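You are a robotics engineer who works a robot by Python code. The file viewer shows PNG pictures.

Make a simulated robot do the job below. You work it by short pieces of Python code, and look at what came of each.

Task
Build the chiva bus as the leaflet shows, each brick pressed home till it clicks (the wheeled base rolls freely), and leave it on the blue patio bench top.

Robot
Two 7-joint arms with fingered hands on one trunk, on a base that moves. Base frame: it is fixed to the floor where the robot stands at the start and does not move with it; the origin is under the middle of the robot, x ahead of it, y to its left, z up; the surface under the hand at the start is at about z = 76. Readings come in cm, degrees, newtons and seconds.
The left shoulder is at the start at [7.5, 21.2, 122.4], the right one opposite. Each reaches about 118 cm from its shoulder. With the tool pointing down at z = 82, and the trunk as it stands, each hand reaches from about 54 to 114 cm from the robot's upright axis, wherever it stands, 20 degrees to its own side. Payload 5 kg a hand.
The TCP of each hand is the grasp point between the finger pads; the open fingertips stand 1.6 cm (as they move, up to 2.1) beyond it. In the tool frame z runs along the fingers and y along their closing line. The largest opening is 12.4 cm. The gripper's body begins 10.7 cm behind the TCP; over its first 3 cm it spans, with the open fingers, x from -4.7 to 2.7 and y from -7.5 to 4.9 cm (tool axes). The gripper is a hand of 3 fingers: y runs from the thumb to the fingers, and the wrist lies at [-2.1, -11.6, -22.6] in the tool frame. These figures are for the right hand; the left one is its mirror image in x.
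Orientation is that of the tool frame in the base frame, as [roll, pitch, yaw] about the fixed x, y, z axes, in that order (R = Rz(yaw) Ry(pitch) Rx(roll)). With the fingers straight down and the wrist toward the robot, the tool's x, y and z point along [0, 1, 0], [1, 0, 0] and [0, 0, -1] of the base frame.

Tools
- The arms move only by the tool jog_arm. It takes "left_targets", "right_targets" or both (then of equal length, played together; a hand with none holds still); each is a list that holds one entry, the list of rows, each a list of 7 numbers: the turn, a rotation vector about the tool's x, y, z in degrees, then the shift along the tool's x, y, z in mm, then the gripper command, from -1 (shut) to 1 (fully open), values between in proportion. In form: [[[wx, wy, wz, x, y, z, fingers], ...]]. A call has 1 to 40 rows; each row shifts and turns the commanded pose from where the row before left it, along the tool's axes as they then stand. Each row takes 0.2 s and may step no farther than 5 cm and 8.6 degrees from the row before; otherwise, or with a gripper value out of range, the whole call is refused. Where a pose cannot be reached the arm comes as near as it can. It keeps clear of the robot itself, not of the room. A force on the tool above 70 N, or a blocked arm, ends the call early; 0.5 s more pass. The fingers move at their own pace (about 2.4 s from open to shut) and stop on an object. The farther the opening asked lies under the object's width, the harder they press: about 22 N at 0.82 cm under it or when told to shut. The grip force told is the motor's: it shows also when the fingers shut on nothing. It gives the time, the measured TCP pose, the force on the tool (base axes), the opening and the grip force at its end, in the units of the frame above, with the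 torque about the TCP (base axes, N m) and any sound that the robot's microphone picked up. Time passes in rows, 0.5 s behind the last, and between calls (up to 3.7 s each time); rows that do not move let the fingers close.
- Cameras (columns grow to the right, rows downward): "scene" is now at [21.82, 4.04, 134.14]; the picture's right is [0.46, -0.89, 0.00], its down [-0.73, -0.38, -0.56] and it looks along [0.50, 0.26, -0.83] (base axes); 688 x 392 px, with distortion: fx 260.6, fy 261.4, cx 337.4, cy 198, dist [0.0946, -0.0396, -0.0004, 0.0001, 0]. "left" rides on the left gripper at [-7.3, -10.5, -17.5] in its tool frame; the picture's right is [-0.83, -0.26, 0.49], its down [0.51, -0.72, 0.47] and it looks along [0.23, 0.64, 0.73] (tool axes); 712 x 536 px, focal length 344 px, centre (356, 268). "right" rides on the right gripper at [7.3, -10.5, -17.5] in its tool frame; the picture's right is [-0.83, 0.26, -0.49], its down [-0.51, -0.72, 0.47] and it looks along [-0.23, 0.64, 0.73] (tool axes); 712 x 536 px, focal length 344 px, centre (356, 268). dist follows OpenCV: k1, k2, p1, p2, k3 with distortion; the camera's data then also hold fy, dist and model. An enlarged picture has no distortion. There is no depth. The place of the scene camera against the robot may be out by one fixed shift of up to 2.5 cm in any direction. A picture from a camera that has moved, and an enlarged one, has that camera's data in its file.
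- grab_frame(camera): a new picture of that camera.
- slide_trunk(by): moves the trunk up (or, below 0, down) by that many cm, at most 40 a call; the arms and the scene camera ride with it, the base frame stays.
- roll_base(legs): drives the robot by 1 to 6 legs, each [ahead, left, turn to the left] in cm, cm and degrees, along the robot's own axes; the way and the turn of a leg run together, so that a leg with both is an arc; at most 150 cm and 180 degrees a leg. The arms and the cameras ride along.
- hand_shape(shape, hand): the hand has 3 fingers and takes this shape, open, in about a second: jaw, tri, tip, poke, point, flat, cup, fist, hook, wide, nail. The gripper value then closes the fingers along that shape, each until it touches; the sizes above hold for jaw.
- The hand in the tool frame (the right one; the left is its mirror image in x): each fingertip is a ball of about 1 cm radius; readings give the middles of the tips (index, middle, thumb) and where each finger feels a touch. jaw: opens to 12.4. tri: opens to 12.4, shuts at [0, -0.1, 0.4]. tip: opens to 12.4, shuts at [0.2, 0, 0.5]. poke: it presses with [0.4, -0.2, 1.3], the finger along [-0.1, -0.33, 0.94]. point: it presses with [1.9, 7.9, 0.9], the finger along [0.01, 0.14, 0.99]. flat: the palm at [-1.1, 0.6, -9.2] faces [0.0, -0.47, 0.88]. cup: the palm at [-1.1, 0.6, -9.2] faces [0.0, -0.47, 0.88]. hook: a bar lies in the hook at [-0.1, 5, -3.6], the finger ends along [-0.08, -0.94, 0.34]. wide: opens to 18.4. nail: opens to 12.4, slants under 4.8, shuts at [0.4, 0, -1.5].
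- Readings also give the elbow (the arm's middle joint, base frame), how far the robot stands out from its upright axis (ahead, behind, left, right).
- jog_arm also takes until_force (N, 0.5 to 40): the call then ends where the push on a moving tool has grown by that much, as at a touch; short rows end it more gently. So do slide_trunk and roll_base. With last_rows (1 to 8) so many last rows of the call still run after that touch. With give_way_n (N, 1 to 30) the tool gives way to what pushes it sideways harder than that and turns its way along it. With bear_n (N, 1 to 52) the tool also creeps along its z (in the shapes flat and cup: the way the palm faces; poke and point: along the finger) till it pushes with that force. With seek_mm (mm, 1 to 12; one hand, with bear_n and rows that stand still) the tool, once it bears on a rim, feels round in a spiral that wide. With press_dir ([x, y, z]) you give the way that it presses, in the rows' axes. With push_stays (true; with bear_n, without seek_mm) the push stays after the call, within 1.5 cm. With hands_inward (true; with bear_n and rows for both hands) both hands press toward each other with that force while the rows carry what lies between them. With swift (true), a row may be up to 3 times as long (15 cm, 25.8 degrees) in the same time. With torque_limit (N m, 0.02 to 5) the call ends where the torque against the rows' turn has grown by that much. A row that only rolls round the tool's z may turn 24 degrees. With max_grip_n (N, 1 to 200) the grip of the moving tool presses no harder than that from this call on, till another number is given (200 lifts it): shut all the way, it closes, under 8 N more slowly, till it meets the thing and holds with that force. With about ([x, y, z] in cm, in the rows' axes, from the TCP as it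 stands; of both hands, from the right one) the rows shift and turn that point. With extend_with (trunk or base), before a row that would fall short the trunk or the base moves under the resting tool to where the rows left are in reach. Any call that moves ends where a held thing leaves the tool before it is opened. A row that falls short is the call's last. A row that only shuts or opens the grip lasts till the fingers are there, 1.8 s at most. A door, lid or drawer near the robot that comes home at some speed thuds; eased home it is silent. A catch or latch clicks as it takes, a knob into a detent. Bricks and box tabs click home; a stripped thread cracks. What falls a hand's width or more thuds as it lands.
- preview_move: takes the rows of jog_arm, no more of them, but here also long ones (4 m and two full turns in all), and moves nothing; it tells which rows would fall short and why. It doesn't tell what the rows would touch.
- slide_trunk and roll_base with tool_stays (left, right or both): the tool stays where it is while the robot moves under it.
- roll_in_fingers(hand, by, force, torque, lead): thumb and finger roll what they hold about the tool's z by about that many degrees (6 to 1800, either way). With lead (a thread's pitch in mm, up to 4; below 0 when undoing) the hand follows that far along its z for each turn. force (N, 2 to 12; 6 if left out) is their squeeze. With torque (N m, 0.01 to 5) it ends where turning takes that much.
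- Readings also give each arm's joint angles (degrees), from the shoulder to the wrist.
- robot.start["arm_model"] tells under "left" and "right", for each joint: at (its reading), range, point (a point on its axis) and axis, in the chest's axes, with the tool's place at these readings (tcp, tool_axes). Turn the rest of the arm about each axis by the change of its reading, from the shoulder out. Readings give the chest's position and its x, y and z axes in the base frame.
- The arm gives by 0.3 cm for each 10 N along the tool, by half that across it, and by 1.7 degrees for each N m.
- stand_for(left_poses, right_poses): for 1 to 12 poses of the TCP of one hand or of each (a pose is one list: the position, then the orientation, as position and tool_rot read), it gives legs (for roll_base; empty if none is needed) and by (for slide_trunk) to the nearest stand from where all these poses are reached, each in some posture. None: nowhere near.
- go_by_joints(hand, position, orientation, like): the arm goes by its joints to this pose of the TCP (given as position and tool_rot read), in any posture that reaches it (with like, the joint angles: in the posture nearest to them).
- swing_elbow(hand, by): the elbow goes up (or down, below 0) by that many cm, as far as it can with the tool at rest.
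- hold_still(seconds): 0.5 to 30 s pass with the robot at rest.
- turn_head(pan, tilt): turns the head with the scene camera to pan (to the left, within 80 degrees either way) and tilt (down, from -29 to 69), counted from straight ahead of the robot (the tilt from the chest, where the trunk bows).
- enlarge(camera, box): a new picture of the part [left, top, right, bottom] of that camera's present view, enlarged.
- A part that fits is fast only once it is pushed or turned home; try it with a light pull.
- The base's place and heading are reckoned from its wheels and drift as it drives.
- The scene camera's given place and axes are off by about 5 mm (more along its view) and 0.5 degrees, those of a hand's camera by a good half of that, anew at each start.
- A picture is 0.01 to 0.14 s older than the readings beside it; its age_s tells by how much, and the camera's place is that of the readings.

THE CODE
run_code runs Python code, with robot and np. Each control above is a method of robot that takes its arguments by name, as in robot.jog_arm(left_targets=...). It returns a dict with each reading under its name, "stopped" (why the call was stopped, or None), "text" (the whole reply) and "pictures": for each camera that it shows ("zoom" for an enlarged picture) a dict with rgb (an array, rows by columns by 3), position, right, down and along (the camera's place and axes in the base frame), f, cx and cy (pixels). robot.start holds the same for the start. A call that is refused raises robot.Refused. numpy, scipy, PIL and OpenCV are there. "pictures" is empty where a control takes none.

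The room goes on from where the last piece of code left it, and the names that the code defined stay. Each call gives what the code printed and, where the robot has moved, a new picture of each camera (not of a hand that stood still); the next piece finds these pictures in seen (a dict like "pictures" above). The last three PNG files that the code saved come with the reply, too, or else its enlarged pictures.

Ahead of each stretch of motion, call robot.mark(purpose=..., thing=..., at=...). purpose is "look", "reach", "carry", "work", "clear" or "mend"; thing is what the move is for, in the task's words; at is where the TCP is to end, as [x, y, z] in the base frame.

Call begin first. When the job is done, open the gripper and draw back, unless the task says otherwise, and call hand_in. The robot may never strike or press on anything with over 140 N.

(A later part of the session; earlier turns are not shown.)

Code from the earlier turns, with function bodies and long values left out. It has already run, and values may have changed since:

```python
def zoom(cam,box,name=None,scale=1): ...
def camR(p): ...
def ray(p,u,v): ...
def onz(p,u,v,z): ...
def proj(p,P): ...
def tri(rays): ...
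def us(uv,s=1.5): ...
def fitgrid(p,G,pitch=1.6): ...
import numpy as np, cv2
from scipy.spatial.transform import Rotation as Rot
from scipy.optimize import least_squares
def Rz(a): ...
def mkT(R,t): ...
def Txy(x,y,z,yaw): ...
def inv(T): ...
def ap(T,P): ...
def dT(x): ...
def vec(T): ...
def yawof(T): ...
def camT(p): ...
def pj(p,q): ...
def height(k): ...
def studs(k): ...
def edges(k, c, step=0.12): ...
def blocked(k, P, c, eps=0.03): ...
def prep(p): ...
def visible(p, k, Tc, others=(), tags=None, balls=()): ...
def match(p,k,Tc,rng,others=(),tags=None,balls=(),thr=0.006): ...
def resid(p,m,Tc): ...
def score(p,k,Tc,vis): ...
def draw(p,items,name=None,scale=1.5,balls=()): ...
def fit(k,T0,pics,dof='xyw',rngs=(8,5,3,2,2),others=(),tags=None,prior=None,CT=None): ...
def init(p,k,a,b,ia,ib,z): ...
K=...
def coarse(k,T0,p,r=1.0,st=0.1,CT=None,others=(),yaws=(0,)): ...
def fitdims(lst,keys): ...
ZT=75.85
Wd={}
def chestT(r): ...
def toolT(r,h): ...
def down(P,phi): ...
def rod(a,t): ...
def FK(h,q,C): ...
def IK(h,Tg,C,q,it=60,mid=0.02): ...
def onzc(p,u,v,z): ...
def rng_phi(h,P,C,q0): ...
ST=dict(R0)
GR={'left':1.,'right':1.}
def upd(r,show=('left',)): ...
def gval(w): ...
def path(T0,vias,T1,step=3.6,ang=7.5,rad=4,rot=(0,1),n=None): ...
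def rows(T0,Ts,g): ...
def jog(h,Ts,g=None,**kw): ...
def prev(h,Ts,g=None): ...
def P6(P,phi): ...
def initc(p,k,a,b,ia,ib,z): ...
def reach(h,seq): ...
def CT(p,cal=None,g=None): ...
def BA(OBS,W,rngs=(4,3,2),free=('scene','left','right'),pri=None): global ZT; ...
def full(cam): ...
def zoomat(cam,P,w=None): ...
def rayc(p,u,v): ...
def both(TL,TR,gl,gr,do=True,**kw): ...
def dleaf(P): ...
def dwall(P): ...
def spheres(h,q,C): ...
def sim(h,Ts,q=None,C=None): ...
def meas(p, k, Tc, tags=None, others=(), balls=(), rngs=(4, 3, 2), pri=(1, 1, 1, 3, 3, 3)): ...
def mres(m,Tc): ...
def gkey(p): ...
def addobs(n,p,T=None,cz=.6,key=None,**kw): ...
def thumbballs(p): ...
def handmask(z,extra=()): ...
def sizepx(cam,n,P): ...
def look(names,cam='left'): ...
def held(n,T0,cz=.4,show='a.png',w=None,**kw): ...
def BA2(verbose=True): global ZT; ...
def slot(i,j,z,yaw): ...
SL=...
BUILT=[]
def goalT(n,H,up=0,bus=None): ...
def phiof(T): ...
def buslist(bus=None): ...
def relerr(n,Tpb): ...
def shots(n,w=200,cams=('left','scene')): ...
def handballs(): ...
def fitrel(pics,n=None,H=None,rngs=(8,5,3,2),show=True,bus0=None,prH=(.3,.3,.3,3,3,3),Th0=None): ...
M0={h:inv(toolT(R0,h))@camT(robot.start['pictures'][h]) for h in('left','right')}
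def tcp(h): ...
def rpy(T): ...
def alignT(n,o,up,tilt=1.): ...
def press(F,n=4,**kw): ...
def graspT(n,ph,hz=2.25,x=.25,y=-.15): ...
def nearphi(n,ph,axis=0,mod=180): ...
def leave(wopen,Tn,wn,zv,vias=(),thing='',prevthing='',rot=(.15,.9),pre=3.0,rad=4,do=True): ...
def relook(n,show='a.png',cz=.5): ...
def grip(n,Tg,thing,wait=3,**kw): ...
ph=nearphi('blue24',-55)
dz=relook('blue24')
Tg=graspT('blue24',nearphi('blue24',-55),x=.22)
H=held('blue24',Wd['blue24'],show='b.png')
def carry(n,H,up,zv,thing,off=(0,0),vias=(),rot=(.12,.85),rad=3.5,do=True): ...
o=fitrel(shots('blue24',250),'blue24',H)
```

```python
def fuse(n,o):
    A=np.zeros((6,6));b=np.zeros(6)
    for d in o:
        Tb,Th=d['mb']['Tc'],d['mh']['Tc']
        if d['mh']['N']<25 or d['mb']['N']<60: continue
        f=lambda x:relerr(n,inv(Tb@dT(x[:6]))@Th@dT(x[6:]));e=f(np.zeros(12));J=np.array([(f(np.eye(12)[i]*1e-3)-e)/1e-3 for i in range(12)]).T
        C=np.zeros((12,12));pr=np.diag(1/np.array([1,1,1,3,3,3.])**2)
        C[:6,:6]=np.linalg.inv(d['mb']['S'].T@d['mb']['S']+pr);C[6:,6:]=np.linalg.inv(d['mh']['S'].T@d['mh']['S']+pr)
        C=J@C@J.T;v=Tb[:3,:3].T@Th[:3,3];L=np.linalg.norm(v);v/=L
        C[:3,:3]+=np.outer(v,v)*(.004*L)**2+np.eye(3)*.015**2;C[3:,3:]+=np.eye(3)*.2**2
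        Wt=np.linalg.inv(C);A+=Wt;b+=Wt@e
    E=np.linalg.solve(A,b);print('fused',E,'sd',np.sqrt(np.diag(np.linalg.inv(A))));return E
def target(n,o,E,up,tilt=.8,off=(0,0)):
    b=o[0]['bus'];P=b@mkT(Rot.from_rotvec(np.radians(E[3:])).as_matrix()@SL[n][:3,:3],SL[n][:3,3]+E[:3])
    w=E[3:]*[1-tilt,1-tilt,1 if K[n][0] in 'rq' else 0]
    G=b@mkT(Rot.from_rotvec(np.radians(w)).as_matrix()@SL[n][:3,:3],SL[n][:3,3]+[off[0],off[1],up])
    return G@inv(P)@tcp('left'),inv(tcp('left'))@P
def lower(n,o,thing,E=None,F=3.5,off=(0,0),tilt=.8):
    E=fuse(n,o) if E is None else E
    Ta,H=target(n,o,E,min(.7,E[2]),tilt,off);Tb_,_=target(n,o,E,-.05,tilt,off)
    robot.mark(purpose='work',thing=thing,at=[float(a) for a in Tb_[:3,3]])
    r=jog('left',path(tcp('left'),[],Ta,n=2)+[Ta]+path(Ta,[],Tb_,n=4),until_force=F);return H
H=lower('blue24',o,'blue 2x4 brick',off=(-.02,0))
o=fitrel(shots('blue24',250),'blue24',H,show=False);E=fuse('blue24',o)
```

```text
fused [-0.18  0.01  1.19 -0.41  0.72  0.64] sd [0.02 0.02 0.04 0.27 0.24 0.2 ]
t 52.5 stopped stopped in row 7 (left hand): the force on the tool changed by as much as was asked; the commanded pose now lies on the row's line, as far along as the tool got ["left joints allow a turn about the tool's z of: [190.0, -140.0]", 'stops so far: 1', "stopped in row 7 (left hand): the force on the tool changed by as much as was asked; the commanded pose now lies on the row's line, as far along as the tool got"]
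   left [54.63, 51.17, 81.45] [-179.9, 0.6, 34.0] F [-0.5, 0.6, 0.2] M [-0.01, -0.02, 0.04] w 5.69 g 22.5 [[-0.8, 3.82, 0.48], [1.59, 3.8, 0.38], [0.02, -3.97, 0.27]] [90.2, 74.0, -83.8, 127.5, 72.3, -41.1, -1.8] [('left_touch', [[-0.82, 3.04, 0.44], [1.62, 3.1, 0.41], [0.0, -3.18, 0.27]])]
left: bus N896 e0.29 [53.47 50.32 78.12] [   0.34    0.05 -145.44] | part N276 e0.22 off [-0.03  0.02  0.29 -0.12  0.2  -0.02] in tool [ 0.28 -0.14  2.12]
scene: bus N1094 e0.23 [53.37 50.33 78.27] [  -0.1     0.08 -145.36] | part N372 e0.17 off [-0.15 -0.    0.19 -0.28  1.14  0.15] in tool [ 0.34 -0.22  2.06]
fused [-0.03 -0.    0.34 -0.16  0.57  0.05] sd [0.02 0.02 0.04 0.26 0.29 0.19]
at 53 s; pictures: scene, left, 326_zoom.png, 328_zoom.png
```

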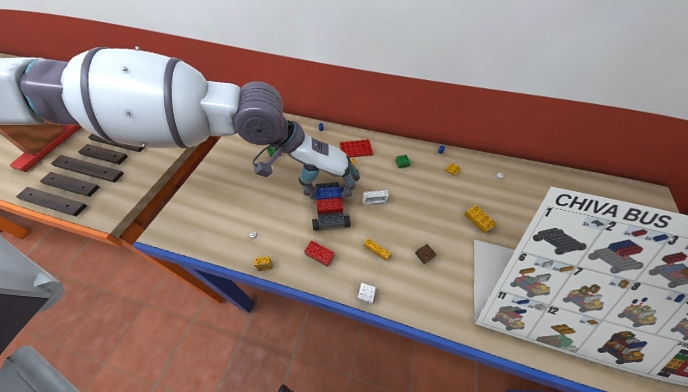

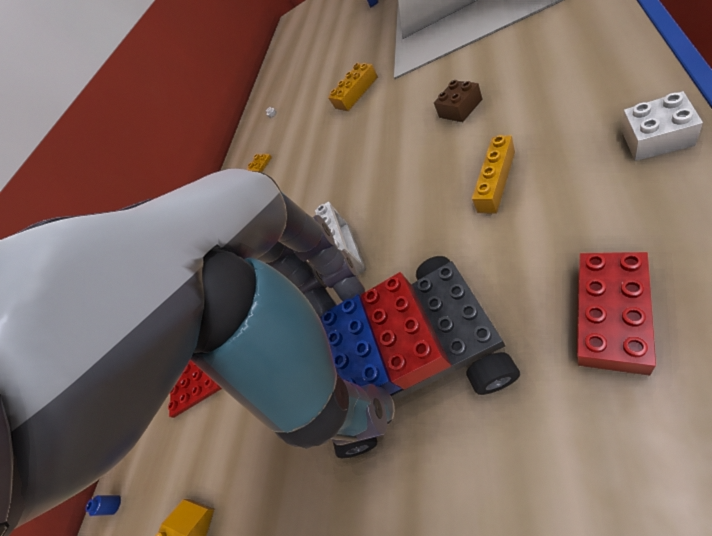

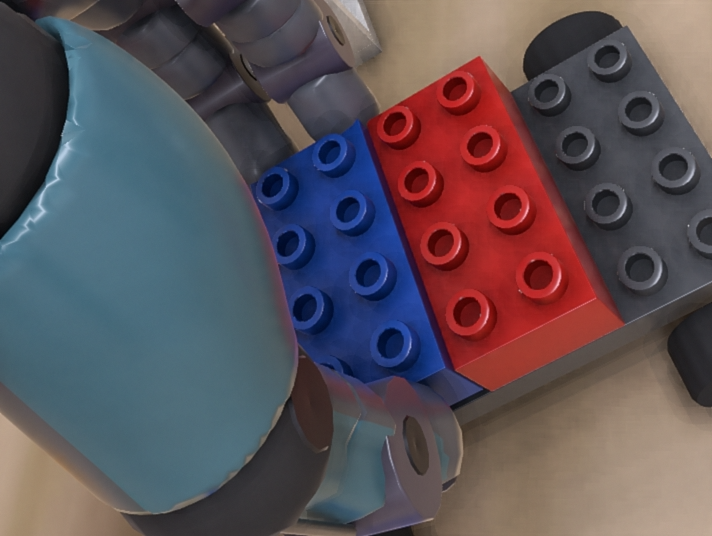

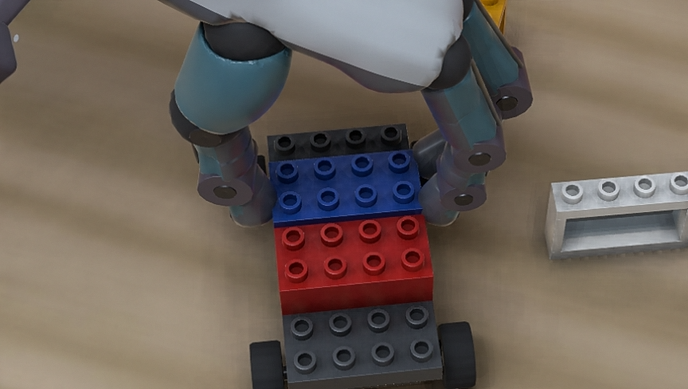

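```python
r=press(24,6)
o=fitrel(shots('blue24',250),'blue24',H,show=False);E=fuse('blue24',o)
```

```text
t 54.0 stopped None ["left joints allow a turn about the tool's z of: [190.0, -140.0]", 'stops so far: 1']
   left [54.71, 51.02, 81.01] [180.0, 0.5, 34.0] F [-1.3, 0.9, 19.5] M [0.12, 0.04, 0.04] w 5.75 g 21.2 [[-0.75, 3.76, 0.44], [1.61, 3.7, 0.4], [-0.04, -4.09, 0.28]] [89.5, 73.7, -83.8, 127.2, 71.6, -40.7, -1.6] [('left_touch', [[-0.83, 2.98, 0.4], [1.54, 2.99, 0.36], [-0.02, -3.3, 0.24]])]
left: bus N876 e0.30 [53.45 50.54 78.25] [   0.24    0.19 -145.46] | part N270 e0.37 off [ 0.01  0.03 -0.04  0.29 -0.19 -0.03] in tool [ 0.27 -0.21  1.99]
scene: bus N1100 e0.24 [53.35 50.32 78.26] [  -0.07    0.06 -145.39] | part N379 e0.24 off [-0.11 -0.01 -0.06 -0.15  1.64  0.05] in tool [ 0.19 -0.12  1.99]
fused [ 0.   -0.    0.03  0.15  0.58  0.  ] sd [0.03 0.02 0.04 0.27 0.29 0.2 ]
at 54 s; pictures: scene, left, 332_zoom.png, 334_zoom.png
```

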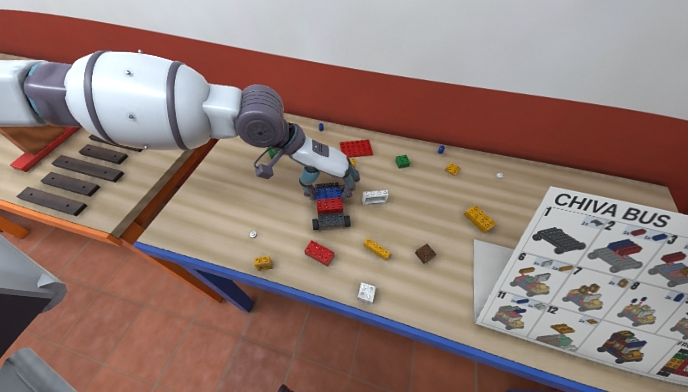

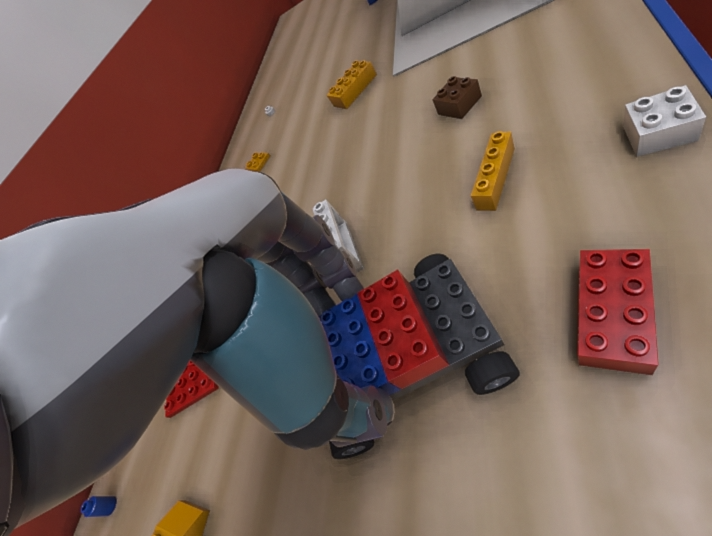

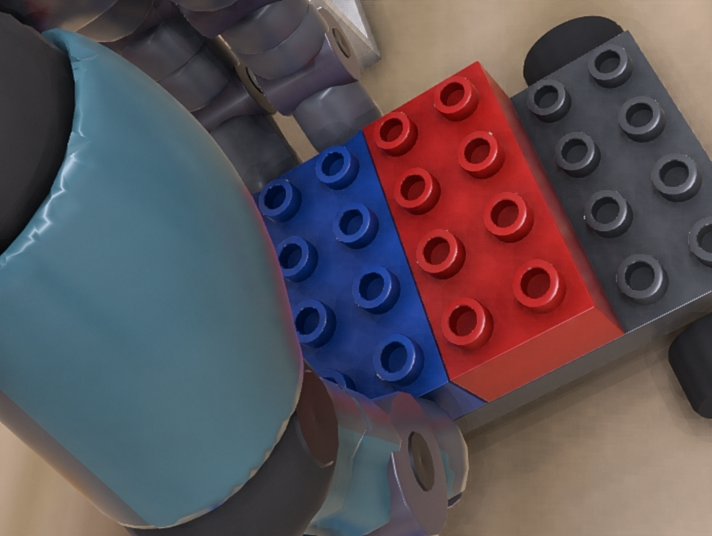

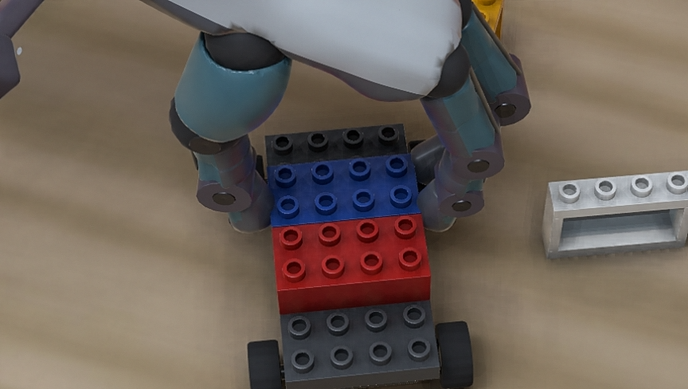

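```python
r=press(26,3)
o=fitrel(shots('blue24',250),'blue24',H,show=False);E=fuse('blue24',o)
```

```text
t 54.8 stopped None ["left joints allow a turn about the tool's z of: [190.0, -140.0]", 'heard: click', 'stops so far: 1']
   left [54.6, 51.01, 80.99] [180.0, 0.5, 34.0] F [-1.5, 1.7, 24.5] M [0.1, 0.11, 0.05] w 5.76 g 22.3 [[-0.75, 3.76, 0.44], [1.61, 3.7, 0.4], [-0.04, -4.09, 0.28]] [89.4, 73.6, -83.8, 127.2, 71.4, -40.7, -1.5] [('left_touch', [[-0.78, 2.96, 0.46], [1.68, 3.02, 0.42], [-0.01, -3.3, 0.27]])]
left: bus N862 e0.30 [53.46 50.29 78.24] [   0.31    0.13 -145.43] | part N255 e0.24 off [-0.04  0.11 -0.15  0.64 -0.41 -0.27] in tool [ 0.3  -0.15  2.05]
scene: bus N1110 e0.23 [53.29 50.27 78.27] [  -0.11    0.06 -145.38] | part N371 e0.24 off [-0.17  0.   -0.16 -0.15  1.19  0.06] in tool [ 0.29 -0.33  2.02]
fused [-0.01  0.01  0.    0.33  0.26 -0.14] sd [0.03 0.02 0.04 0.29 0.31 0.2 ]
at 55 s; pictures: scene, 338_zoom.png, 340_zoom.png
```

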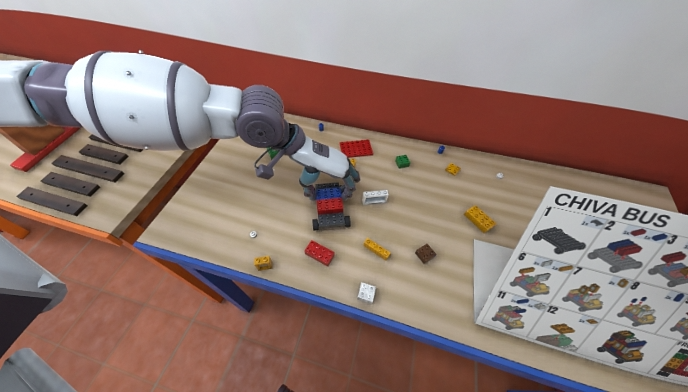

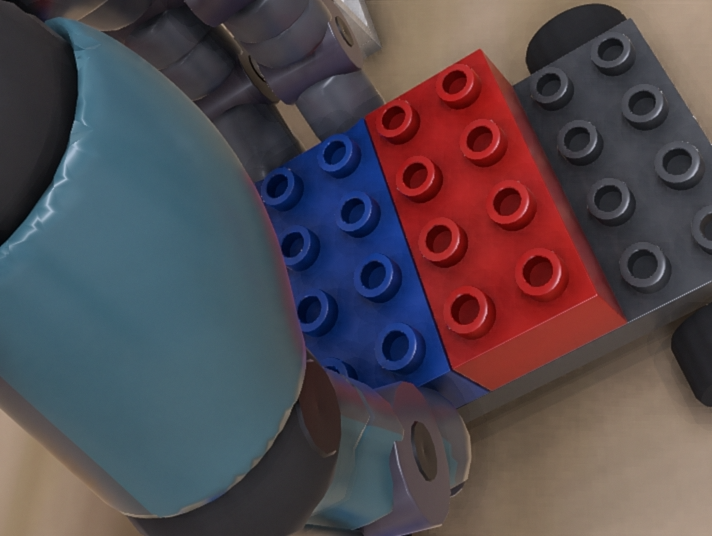

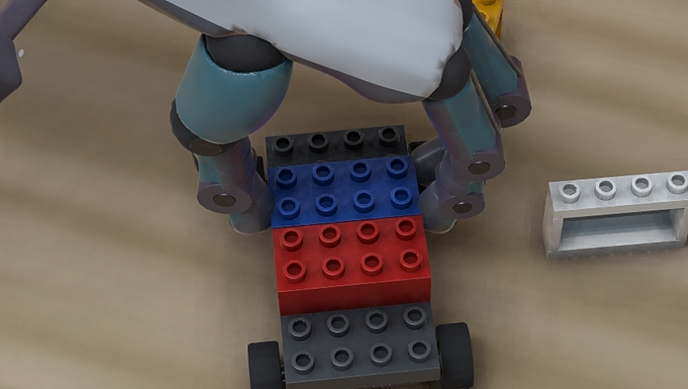

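```python
BUILT.append('blue24');Wd['bus']=Txy(53.38,50.3,ZT+2.24,-145.4)
def fakecam(P,rot):
    C=mkT(Rot.from_euler('xyz',rot,degrees=True).as_matrix(),P)@M0['left'];return dict(position=C[:3,3],right=C[:3,0],down=C[:3,1],along=C[:3,2],f=344.1,cx=356,cy=268,cam='left')
fc=fakecam([76.16,5.6,82.21],[-179.9,.4,-13.8])
for uv in[(548,258),(690,343),(343,165),(304,160),(570,66),(435,60)]:print(uv,onzc(fc,*uv,ZT+.3))
p1=onzc(fc,548,258,ZT+.3);nn=np.array([-.198,.98,0])
for uv in[(578,0),(560,170)]:
    o_,d_=rayc(fc,*uv);print(o_+d_*((p1-o_)@nn)/(d_@nn))
p2=onzc(fc,343,165,ZT+.3);o_,d_=rayc(fc,282,0);print(o_+d_*((p2-o_)@nn)/(d_@nn))
ph=nearphi('yel24',-120);Tg=graspT('yel24',ph,x=.5)
print([ap(Tg,p) for p in([-2,6.5,1],[-2.3,7,-3],[-3,7,-7],[-3,5,-12])])
leave(7.6,Tg,8,ZT+11.5,do=False);
```

```text
(548, 258) [62.77  7.03 76.19]
(690, 343) [62.25 15.55 76.19]
(343, 165) [ 67.44 -18.21  76.19]
(304, 160) [ 70.43 -25.3   76.19]
(570, 66) [47.12 -5.46 76.19]
(435, 60) [ 50.37 -21.57  76.19]
[59.07  6.29 90.73]
[60.86  6.65 83.  ]
[ 63.08 -19.09  92.08]
[array([62.75, 11.02, 77.14]), array([62.24, 10.74, 81.14]), array([61.63, 11.08, 85.14]), array([62.62, 12.82, 90.14])]
left leaf (7.4, 'palm', 11) wall (11.3, 'fore', 12) err 0.0 q [ 94.  17. -80.  80. 100. -70. -66.] elbow [ 50.65  61.4  103.56]
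every row is in reach
left fingertips at the last pose, as now bent (base frame): [[65.0, 13.0, 76.5], [67.1, 11.9, 76.5], [69.6, 19.4, 76.6]]
at 55 s; pictures: scene
```

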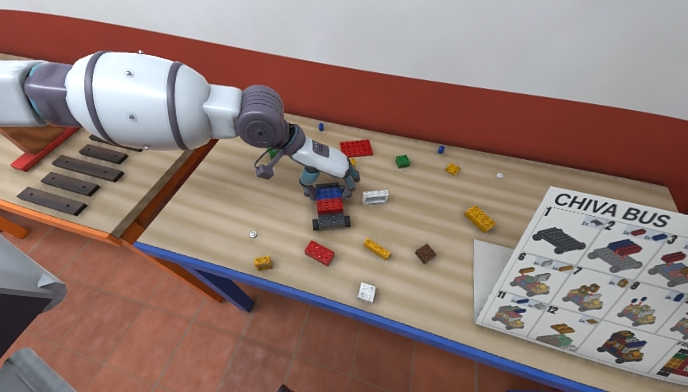

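```python
def ptips(h,rw):
    r=robot.preview_move(**{h+'_targets':[rw]});ok='every row' in r['text']
    return np.array([v for k,v in r.items() if k.startswith(h+' fingertips')][0],float),ok
def cmdT(h='left'):
    T0=tcp(h);g=GR[h];tp=np.array(ST[h+'_fingertips'],float);P0,_=ptips(h,[[0,0,0,0,0,0,g]]);A=[];B=[]
    for d in([120,0,-30],[-120,0,-30],[0,120,-30],[0,-120,-30],[0,0,-100]):
        P,ok=ptips(h,[[0,0,0,*d,g]])
        if ok:A.append(np.array(d)/10);B.append(P.mean(0)-P0.mean(0))
    A=np.array(A+[np.zeros(3)]);B=np.array(B+[np.zeros(3)]);a=A-A.mean(0);b=B-B.mean(0)
    R=Rot.align_vectors(np.vstack([b,T0[:3,:3].T*4]),np.vstack([a,np.eye(3)*4]))[0].as_matrix()
    T=mkT(R,P0.mean(0)+B.mean(0)-R@(A.mean(0)+tp.mean(0)));print('  cmd-meas',T[:3,3]-T0[:3,3],vec(inv(T0)@T)[3:],len(A));return T
def leave(wopen,Tn,wn,zv,vias=(),thing='',prevthing='',rot=(.15,.9),pre=3.0,rad=4,do=True,gap=2.5):
    Tm=tcp('left');Tc=cmdT();Tp=Tn.copy();Tp[2,3]+=pre
    T0=Tc.copy();T0[:3,3]=Tm[:3,3]-[0,0,.03]
    V=[np.r_[T0[:2,3],zv]]+[np.array(v,float) for v in vias]+[np.r_[Tp[:2,3],max(zv,Tp[2,3]+1.5)]]
    Ts=path(T0,V,Tp,rad=rad,rot=rot);sim('left',Ts+[Tn])
    if not do: print(robot.preview_move(left_targets=[rows(Tc,Ts+[Tn],0)])['text']);return Ts
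    if wopen:
        robot.mark(purpose='clear',thing=prevthing,at=[float(a) for a in V[0]])
        r=robot.jog_arm(left_targets=[rows(Tc,[T0,T0],[GR['left'],gval(wopen)])]);GR['left']=gval(wopen);print('  release',r['left_force'],r['left_gripper_width'],[l for l in r['text'].split('\n') if 'heard' in l or 'touch' in l]);Tc=T0
    robot.mark(purpose='reach',thing=thing,at=[float(a) for a in Tn[:3,3]])
    up=np.array([T[2,3] for T in Ts])-T0[2,3];i0=int(np.argmax(up>gap))
    rw=rows(Tc,Ts+[Tp],np.where(np.arange(len(Ts)+1)>i0,gval(wn),GR['left']));GR['left']=gval(wn)
    r=upd(robot.jog_arm(left_targets=[rw]));print('  elbow',r['left_elbow'],'err',tcp('left')[:3,3]-Tp[:3,3]);return r
def carry(n,H,up,zv,thing,off=(0,0),vias=(),rot=(.12,.85),rad=3.5,do=True):
    T0=cmdT();T1=Wd['bus']@Txy(off[0],off[1],0,0)@inv(Wd['bus'])@goalT(n,H,up)
    V=[np.r_[T0[:2,3],zv]]+[np.array(v,float) for v in vias]+[np.r_[T1[:2,3],max(zv,T1[2,3]+1)]]
    Ts=path(T0,V,T1,rad=rad,rot=rot,step=3.3);sim('left',Ts);print('phi',phiof(T1),len(Ts));rw=rows(T0,Ts+[T1],GR['left'])
    if not do: print(robot.preview_move(left_targets=[rw])['text']);return Ts
    robot.mark(purpose='carry',thing=thing,at=[float(a) for a in goalT(n,H)[:3,3]])
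    r=upd(robot.jog_arm(left_targets=[rw]));print('  elbow',r['left_elbow'],'err',tcp('left')[:3,3]-T1[:3,3]);return r
def busnow():
    o=fitrel([zoomat('scene',Wd['bus'][:3,3]+[0,0,2.5])],show=False);b=o[0]['bus'];C=CT(o[0]['z'])[:3,3];z=ZT+2.24
    P=ap(b,[0,0,2]);P=C+(P-C)*(z+2-C[2])/(P[2]-C[2]);Wd['bus']=Txy(P[0],P[1],z,yawof(b));print('bus',P[:2],yawof(b))
leave(7.6,Tg,8.2,ZT+10.5,thing='yellow 2x4 brick',prevthing='blue 2x4 brick')
dz=relook('yel24');busnow()
```

```text
cmd-meas [-0.1   0.24 -1.23] [ 0.13 -0.3   0.12] 6
left leaf (7.7, 'palm', 11) wall (11.3, 'fore', 12) err 0.0 q [ 95.  17. -80.  80. 100. -70. -66.] elbow [ 50.66  61.41 103.59]
  release [-0.8, 0.1, 0.0] 7.48 []
t 60.0 stopped None ["left joints allow a turn about the tool's z of: [120.0, -210.0]", 'stops so far: 1']
   left [67.6, 15.71, 81.03] [179.9, 0.0, -29.8] F [-0.9, 0.7, -0.4] M [-0.01, -0.02, 0.0] w 7.99 g 0.1 [[-0.87, 5.02, 0.51], [1.65, 5.1, 0.45], [-0.03, -5.22, 0.29]] [97.9, 18.5, -81.8, 82.0, 103.2, -69.9, -64.0] []
  elbow [51.47, 62.3, 105.95] err [ 0.01 -0.14  0.  ]
yel24 446 0.21 moved [ 0.12 -0.05  0.  ] -0.02
scene: bus N1600 e0.28 [53.45 50.16 78.3 ] [  -0.12    0.04 -145.65]
bus [53.54 50.22] -145.65056498984626
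at 60 s; pictures: scene, left, a.png
```

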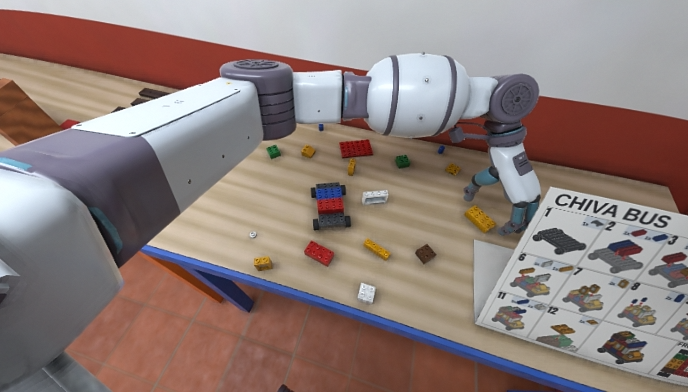

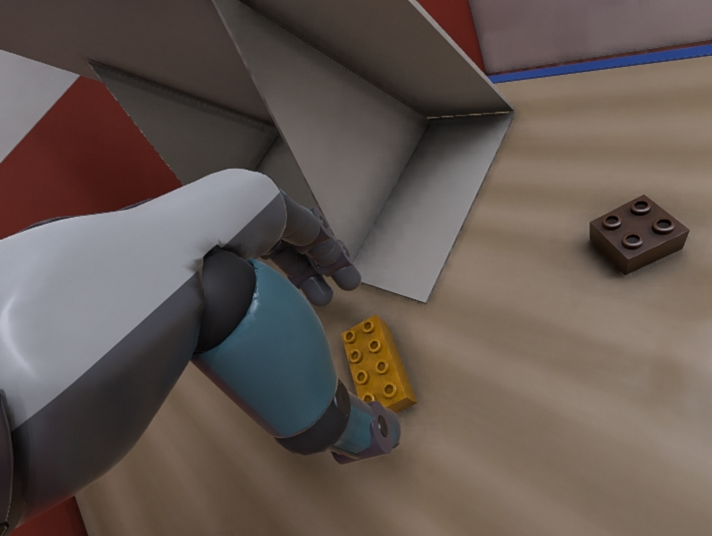

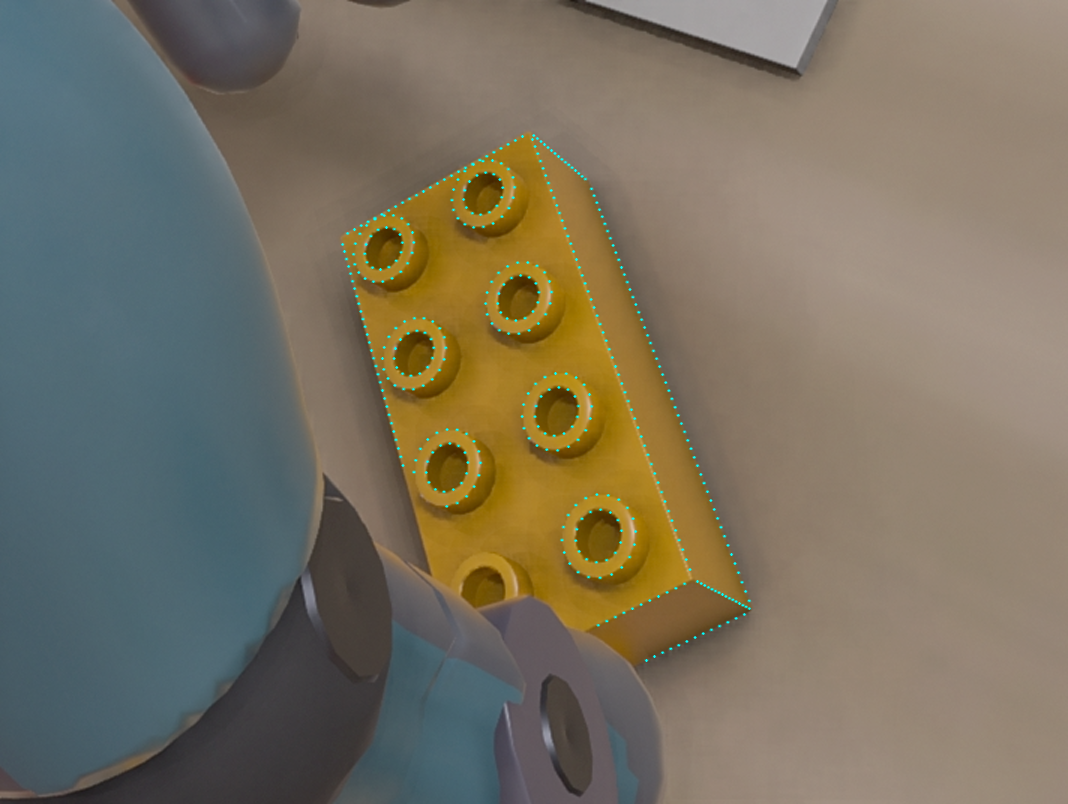

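```python
Tg=graspT('yel24',nearphi('yel24',-120),x=.5);Tg[2,3]+=dz*.5;GR['left']=gval(7.7)
r=grip('yel24',Tg,'yellow 2x4 brick')
H=held('yel24',Wd['yel24'],show='c.png')
if ST['left_grip_force']>15 and abs(H[0,3]-.5)<.3:
    r=carry('yel24',H,1.2,ZT+9,'yellow 2x4 brick',off=(.4,0),rad=3)
    o=fitrel(shots('yel24',250),'yel24',H);E=fuse('yel24',o)
```

```text
t 62.7 stopped None ["left joints allow a turn about the tool's z of: [120.0, -210.0]", 'stops so far: 1']
   left [67.76, 15.85, 78.06] [179.8, 0.0, -29.8] F [-0.3, 0.0, 0.3] M [-0.03, 0.04, 0.02] w 5.64 g 22.1 [[-0.88, 3.7, 0.56], [1.5, 3.8, 0.52], [0.02, -3.95, 0.3]] [96.5, 18.1, -83.0, 80.2, 102.8, -68.4, -66.1] [('left_touch', [[-0.84, 3.08, 0.44], [1.62, 3.1, 0.55], [0.01, -3.3, 0.34]])]
yel24 N 294 e 0.19 world [68.42 15.62 76.07] rpy [   1.07   -0.33 -120.18] in tool [ 0.55 -0.14  2.19] sd [0.02 0.01 0.03 0.11 0.18 0.08]
  cmd-meas [-0.09 -0.   -0.12] [ 0.11 -0.2   0.1 ] 6
left leaf (7.8, 'palm', 3) wall (11.1, 'fore', 0) err 0.0 q [ 84.  74. -79. 137.  61. -45.  12.] elbow [ 22.14  95.24 112.81]
phi -55.14055557357616 16
t 66.5 stopped None ["left joints allow a turn about the tool's z of: [210.0, -30.0]", 'stops so far: 1']
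   left [48.89, 47.05, 82.55] [-179.7, 0.8, 34.7] F [-0.2, 0.1, -0.3] M [0.0, 0.01, -0.02] w 5.53 g 22.6 [[-0.88, 3.7, 0.56], [1.62, 3.82, 0.51], [0.03, -4.13, 0.44]] [89.0, 74.0, -84.7, 136.8, 60.6, -43.9, 12.5] [('left_touch', [[-0.87, 2.99, 0.48], [1.62, 3.08, 0.59], [-0.05, -3.32, 0.43]])]
  elbow [22.52, 95.29, 113.86] err [ 0.1  -0.08  0.16]
left: bus N204 e0.33 [53.64 50.16 78.34] [  -0.23    0.08 -145.81] | part N291 e0.25 off [ 0.37 -0.02  1.15  0.23  0.01 -0.27] in tool [ 0.58 -0.19  2.2 ]
scene: bus N500 e0.28 [53.63 50.2  77.99] [   0.67   -0.52 -146.14] | part N439 e0.18 off [ 0.63 -0.1   1.61 -1.21  1.52  0.31] in tool [ 0.35 -0.38  2.04]
fused [ 0.4  -0.07  1.23 -0.12  0.4  -0.21] sd [0.03 0.03 0.06 0.29 0.25 0.2 ]
at 66 s; pictures: scene, left, c.png, a.png, b.png
```

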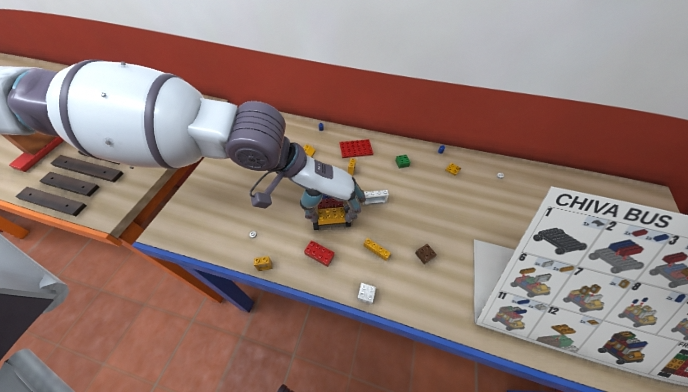

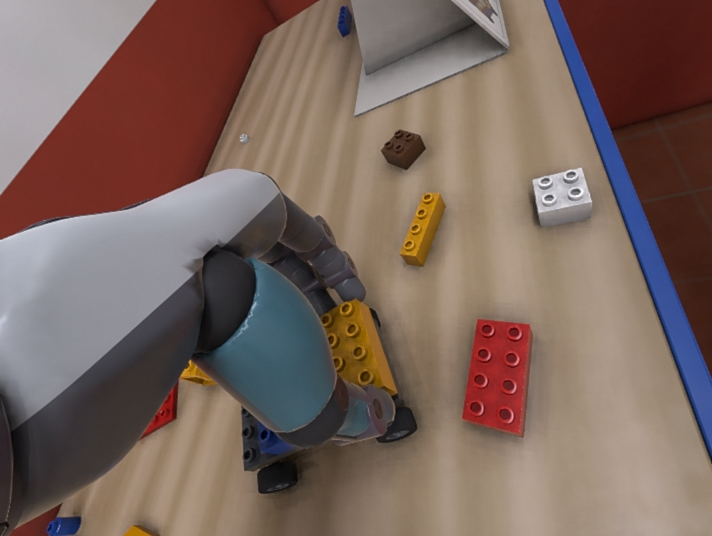

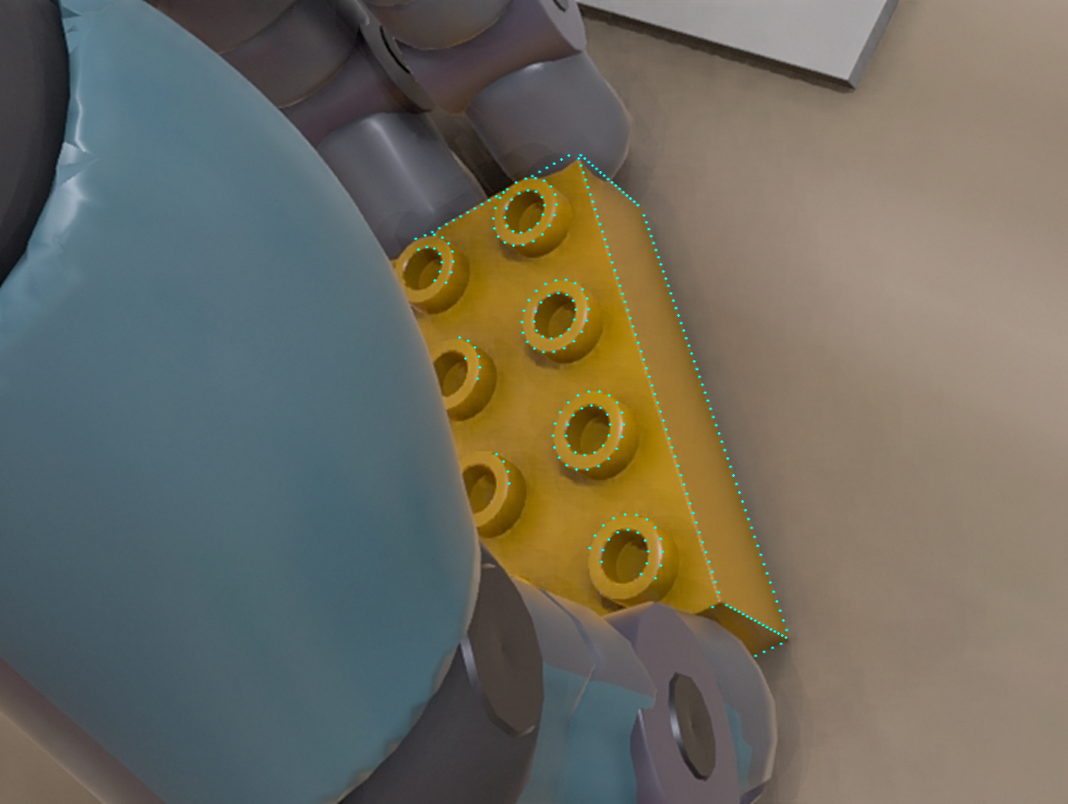

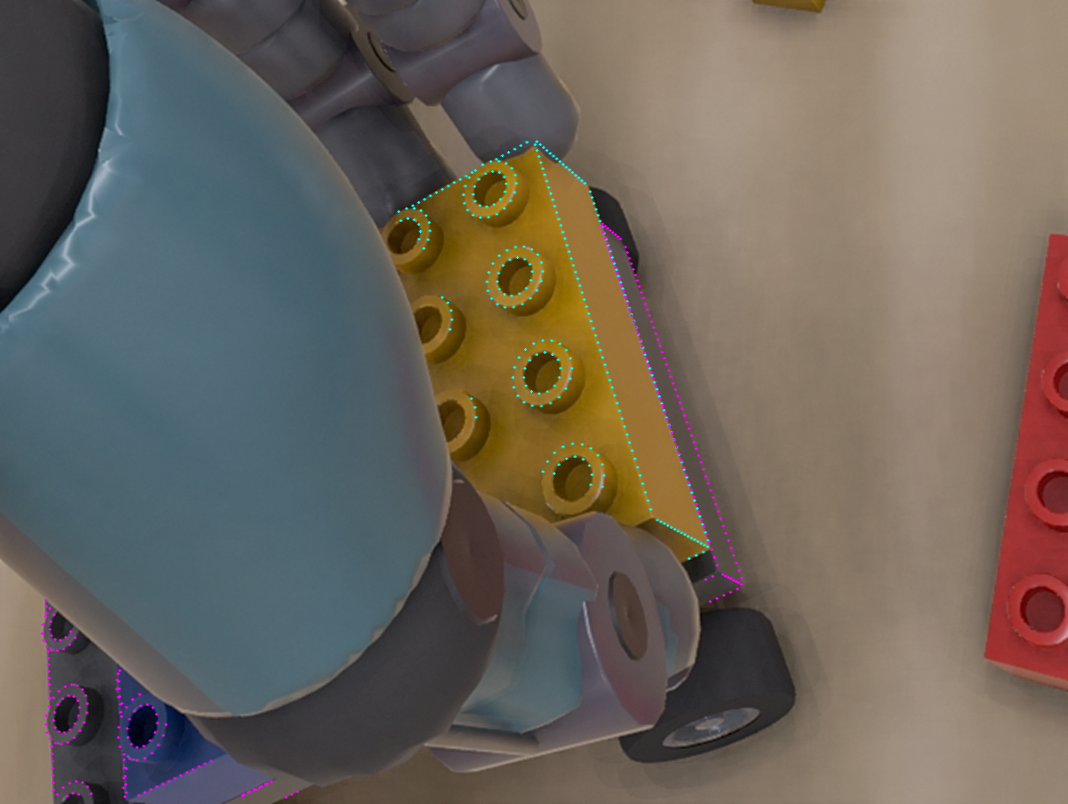

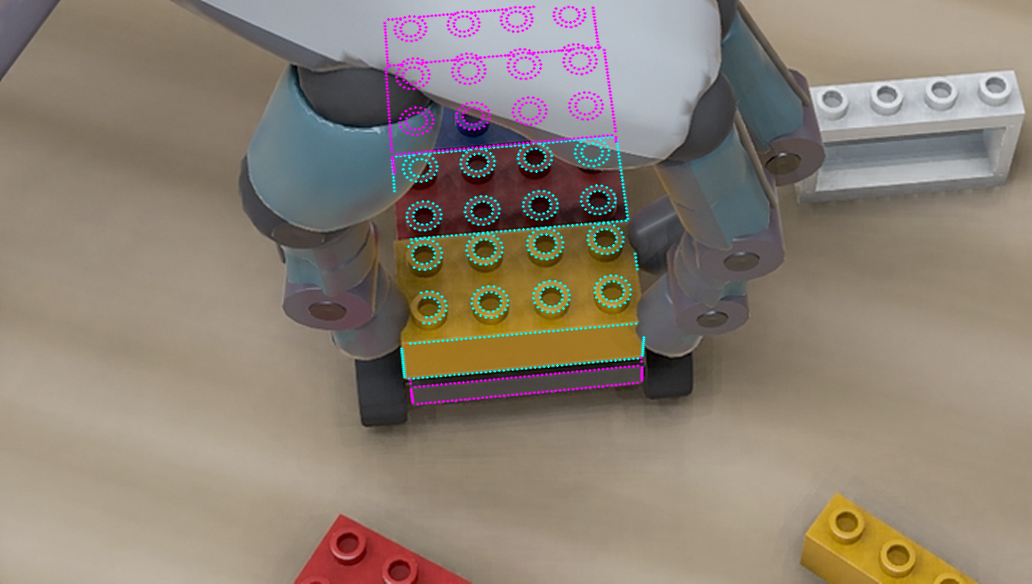

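```python
PALMB=[([.5,-1,-9.5],3.6),([.5,2.5,-8.5],3),([0,-4.2,-5.5],2.2),([0,-3.8,-7.5],2.3),([.8,-3,-12],4.3),([1.5,-6,-15.5],4.5)]
_visible=visible
def visible(p,k,Tc,others=(),tags=None,balls=()):
    if len(balls) and p.get('cam')=='scene':
        if '_pb' not in p: Tt=inv(CT(p))@tcp('left');p['_pb']=[(ap(Tt,c),r) for c,r in PALMB]
        balls=list(balls)+p['_pb']
    return _visible(p,k,Tc,others,tags,balls)
Wd['bus']=Txy(53.58,50.2,ZT+2.24,-145.7)
o=fitrel(shots('yel24',300),'yel24',H,show=False)
H=lower('yel24',o,'yellow 2x4 brick',off=(.02,0))
o=fitrel(shots('yel24',300),'yel24',H,show=False);E=fuse('yel24',o)
```

```text
left: bus N291 e0.34 [53.63 50.14 78.38] [  -0.03   -0.11 -145.78] | part N288 e0.28 off [ 0.35 -0.    1.07  0.19 -0.01 -0.37] in tool [ 0.59 -0.17  2.23]
scene: bus N119 e0.16 [54.36 50.69 78.49] [   0.21   13.34 -146.16] | part N424 e0.17 off [  0.83  -0.12   2.55  -0.89 -12.34   0.34] in tool [ 0.35 -0.38  2.04]
fused [ 0.58 -0.13  1.48  0.5  -2.63 -0.31] sd [0.03 0.03 0.07 0.34 0.27 0.2 ]
t 68.2 stopped stopped in row 6 (left hand): the force on the tool changed by as much as was asked; the commanded pose now lies on the row's line, as far along as the tool got ["left joints allow a turn about the tool's z of: [210.0, -30.0]", 'stops so far: 1', "stopped in row 6 (left hand): the force on the tool changed by as much as was asked; the commanded pose now lies on the row's line, as far along as the tool got"]
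   left [49.31, 47.02, 81.48] [-179.5, -1.2, 35.2] F [0.1, 0.2, 0.0] M [-0.01, -0.01, 0.0] w 5.52 g 22.2 [[-0.88, 3.7, 0.56], [1.62, 3.82, 0.51], [0.03, -4.13, 0.44]] [87.9, 73.2, -84.7, 136.7, 56.2, -44.7, 14.5] [('left_touch', [[-0.89, 2.98, 0.49], [1.63, 3.1, 0.59], [-0.07, -3.31, 0.42]])]
left: bus N212 e0.36 [53.97 50.37 78.07] [   0.16    0.09 -145.22] | part N292 e0.47 off [ 0.3  -0.12  0.55 -0.44 -0.57 -0.25] in tool [ 0.42 -0.29  2.11]
scene: bus N110 e0.06 [53.92 50.4  77.94] [   0.04    0.05 -145.76] | part N427 e0.17 off [ 0.4   0.01  0.8  -0.67  2.86  0.38] in tool [ 0.3  -0.26  1.98]
fused [ 0.19 -0.02  0.42 -0.07 -0.52 -0.17] sd [0.04 0.03 0.07 0.34 0.31 0.22]
at 68 s; pictures: scene, left, 373_zoom.png, 376_zoom.png, 378_zoom.png
```

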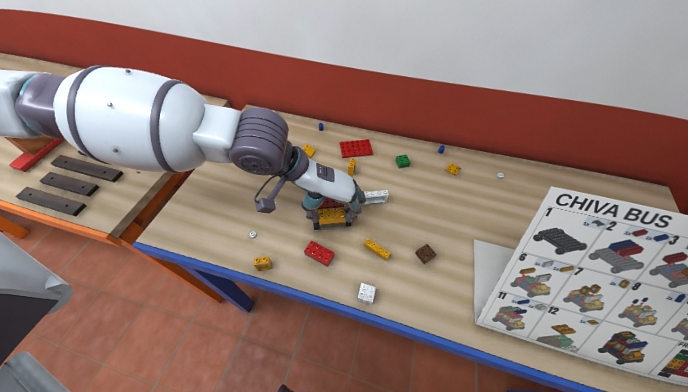

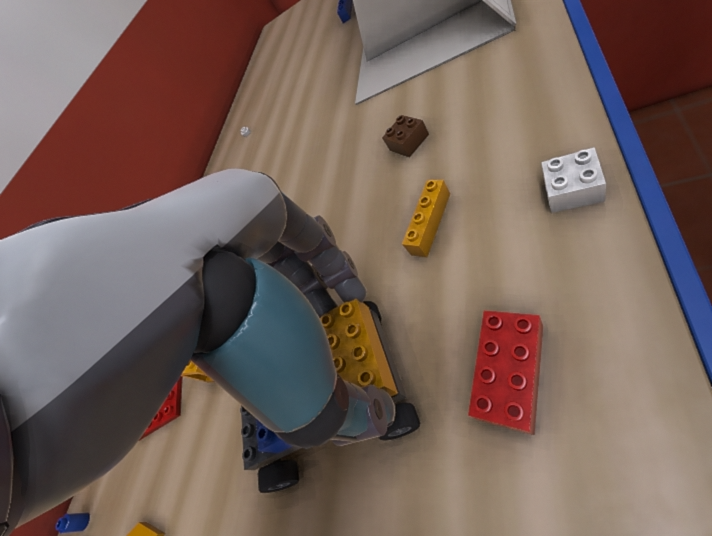

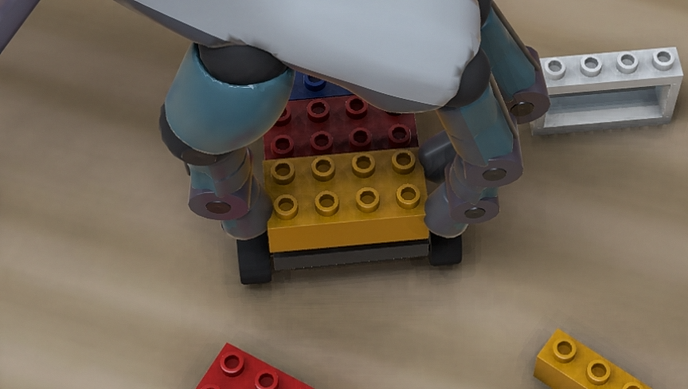

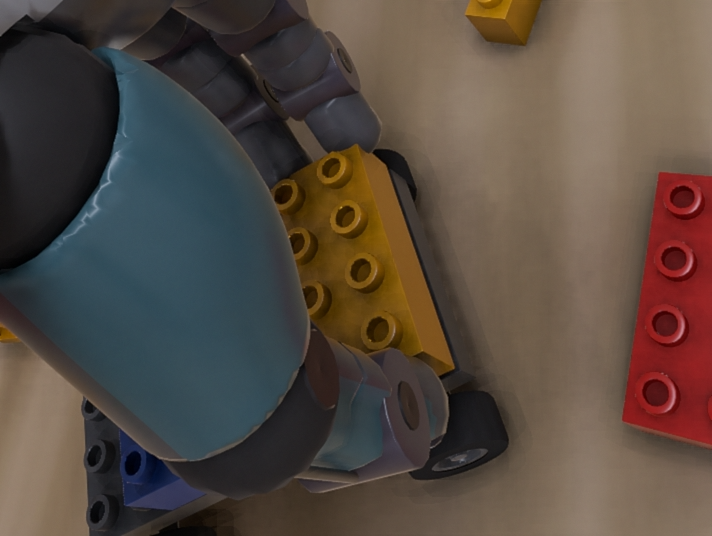

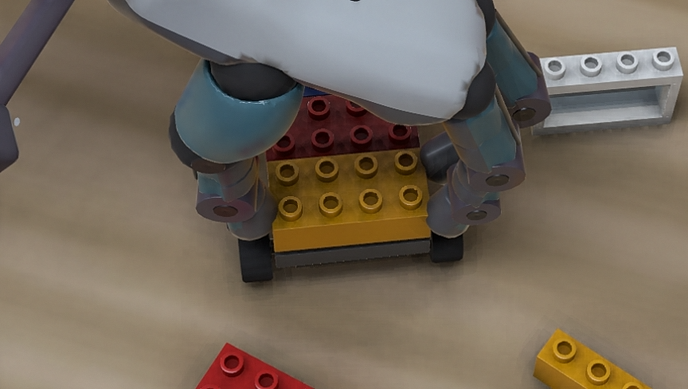

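```python
def gn(f,y,mu,pri,scale,fs,it=4):
    pri=np.array(pri,float)
    for _ in range(it):
        r=f(y);J=np.array([(f(y+np.eye(len(y))[i]*1e-3)-r)/1e-3 for i in range(len(y))]).T;w=1/(1+(r/fs)**2)/scale**2
        A=J.T@(J*w[:,None]);y=y+np.linalg.solve(A+np.diag(1/pri**2),-J.T@(w*r)+(mu-y)/pri**2)
    return y,A,f(y)
def fitobj(z,parts,T0,occ,balls,pri,rngs,span,step):
    # parts: list of (k,S,tags); T0: object->camera; priors about T0
    def V(T):return [(k,S,visible(z,k,T@S,[(k2,T@S2) for j,(k2,S2,_) in enumerate(parts) if j!=i]+occ,tg,balls)) for i,(k,S,tg) in enumerate(parts)]
    vs=[(k,S,[u[::2] for u in v]) for k,S,v in V(T0) if len(v[0])>8];y=np.zeros(6)
    if not vs:return dict(Tc=T0,A=np.zeros((6,6)),N=0,e=9)
    if span:
        g=np.arange(-span,span+1e-6,step);d=T0[:3,3]/np.linalg.norm(T0[:3,3]);e1=np.cross(d,[0,1,0]);e1/=np.linalg.norm(e1);e2=np.cross(d,e1)
        t=max([a*e1+b*e2 for a in g for b in g],key=lambda t:sum(score(z,k,mkT(np.eye(3),t)@T0@S,v)*len(v[0]) for k,S,v in vs)*(1-.08*(t@t)/span**2));y[:3]=T0[:3,:3].T@t
    for rng in rngs:
        T=T0@dT(y);M=[(S,match(z,k,T@S,rng,[(k2,T@S2) for j,(k2,S2,_) in enumerate(parts) if j!=i]+occ,tg,balls)) for i,(k,S,tg) in enumerate(parts)]
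        N=sum(len(m['w']) for S,m in M)
        if N<10:return dict(Tc=T0,A=np.zeros((6,6)),N=N,e=9)
        f=lambda y:np.concatenate([resid(z,m,T0@dT(y)@S) for S,m in M])
        y,A,r=gn(f,y,np.zeros(6),pri,.3*np.sqrt(max(N,25)/25),max(.7,rng/3),3)
    return dict(Tc=T0@dT(y),A=A,N=N,e=float(np.median(abs(r))))
PALMB=[([.5,-1,-9.5],2.8),([.5,2.5,-8.5],2.4),([0,-4.2,-5.5],1.9),([0,-3.8,-7.5],2.0),([.8,-3,-12],3.6),([1.5,-6,-15.5],4)]
def fitrel(pics,n=None,H=None,show=True,prH=(.2,.2,.2,2,2,2),tiltb=.3,Th0=None,spanH=None):
    out=[];Bf,Bt=handballs();bus0=Wd['bus']
    parts=[(K['base'],np.eye(4),(0,1,3,4))]+[(K[a],SL[a],(0,1,3,4)) for a in BUILT]
    for z,nm in zip(pics,['a.png','b.png','c.png']):
        Ci=inv(CT(z));Tb=Ci@bus0;Tt=Ci@tcp('left');balls=[(ap(Tt,c),r) for c,r in Bf+Bt];L=z['cam']=='left';mh=None
        if n:
            Th=Tt@H if Th0 is None else Ci@Th0
            bh=[(ap(Tt,c),r*.9) for c,r in Bt] if L else [(c,r) for c,r in balls if np.linalg.norm(c)<np.linalg.norm(ap(Th,[0,0,height(K[n])]))+.3]
            sp=spanH or (.15 if L else .36)
            mh=fitobj(z,[(K[n],np.eye(4),None)],Th,[(k,Tb@S) for k,S,_ in parts],bh,prH,(5,3,2),sp,.03 if L and sp<.2 else .06);Th=mh['Tc']
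            if L:H=inv(Tt)@Th
        mb=fitobj(z,parts,Tb,[(K[n],Th)] if n else [],balls,(.5,.5,.15,tiltb,tiltb,1),(6,4,2,2),.48,.08);Tb=mb['Tc']
        Tw=CT(z)@Tb;s=f"{z['cam']}: bus N{mb['N']} e{mb['e']:.2f} {rpy(Tw)}"
        if n:s+=f" | part N{mh['N']} e{mh['e']:.2f} off {relerr(n,inv(Tb)@Th)} in tool {(inv(Tt)@Th)[:3,3]}"
        print(s);out.append(dict(z=z,mb=mb,mh=mh,bus=Tw,part=CT(z)@Th if n else None,H=H,tiltb=tiltb,prH=prH))
        if show:draw(z,([(K[n],Th)] if n else [])+[(k,Tb@S) for k,S,_ in parts],nm,balls=balls[12:] if L else balls)
    return out
def fuse(n,o):
    # unknowns: bus(6, about first camera's level pose), part(6), per extra camera shift(3), per camera depth bias of the part
    b0=o[0]['bus'];b0=Txy(*b0[:3,3],yawof(b0));P0=o[0]['part'];m=len(o);tb=o[0]['tiltb']
    def sq(A):w,V=np.linalg.eigh(A);return (V*np.sqrt(np.maximum(w,0))).T
    SS=[(sq(d['mb']['A']),sq(d['mh']['A']),inv(CT(d['z']))) for d in o]
    def f(x):
        B=b0@dT(x[:6]);P=P0@dT(x[6:12]);r=[[(B[2,3]-ZT-2.24)/.15],x[3:5]/tb,x[6:12]/np.array(o[0]['prH'])/2]
        for i,(d,(Sb,Sh,Ci)) in enumerate(zip(o,SS)):
            u=x[12+7*i:19+7*i];C=dT(np.r_[u[:3],0,0,0])@Ci;Tp=C@P;Tp[:3,3]*=1+u[6]/100
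            rb=vec(inv(d['mb']['Tc'])@C@B);rh=vec(inv(d['mh']['Tc'])@Tp);rb[3:]-=u[3:6]
            r+=[Sb@rb,Sh@rh,u[:3]/(.01 if i==0 else .2),u[3:6]/.2,[u[6]/.35]]
        return np.concatenate(r)
    s=least_squares(f,np.zeros(12+7*m));x=s.x;g=lambda x:relerr(n,inv(b0@dT(x[:6]))@P0@dT(x[6:12]));E=g(x)
    J=np.array([(g(x+np.eye(len(x))[i]*1e-3)-E)/1e-3 for i in range(len(x))]).T;sd=np.sqrt(np.diag(J@np.linalg.inv(s.jac.T@s.jac)@J.T))
    o[0]['bus']=b0@dT(x[:6]);o[0]['chi']=2*s.cost;print('fused',E,'sd',sd,'chi2',round(2*s.cost,1));return E
Wd['bus']=Txy(53.92,50.4,ZT+2.24,-145.6)
o=fitrel(shots('yel24',300),'yel24',H);E=fuse('yel24',o)
```

```text
left: bus N221 e0.37 [  54.01   50.38   78.03    0.11    0.14 -145.21] | part N291 e0.40 off [ 0.34 -0.14  0.61 -0.51 -0.52 -0.16] in tool [ 0.42 -0.3   2.09]
scene: bus N188 e0.51 [  54.11   50.4    77.57    0.01    0.16 -146.96] | part N449 e0.18 off [ 0.53  0.01  1.14 -0.91  2.71  1.69] in tool [ 0.33 -0.27  2.02]
fused [ 0.25 -0.04  0.53 -0.74  0.44  0.79] sd [0.02 0.02 0.04 0.27 0.21 0.2 ] chi2 164.1
at 68 s; pictures: a.png, b.png
```

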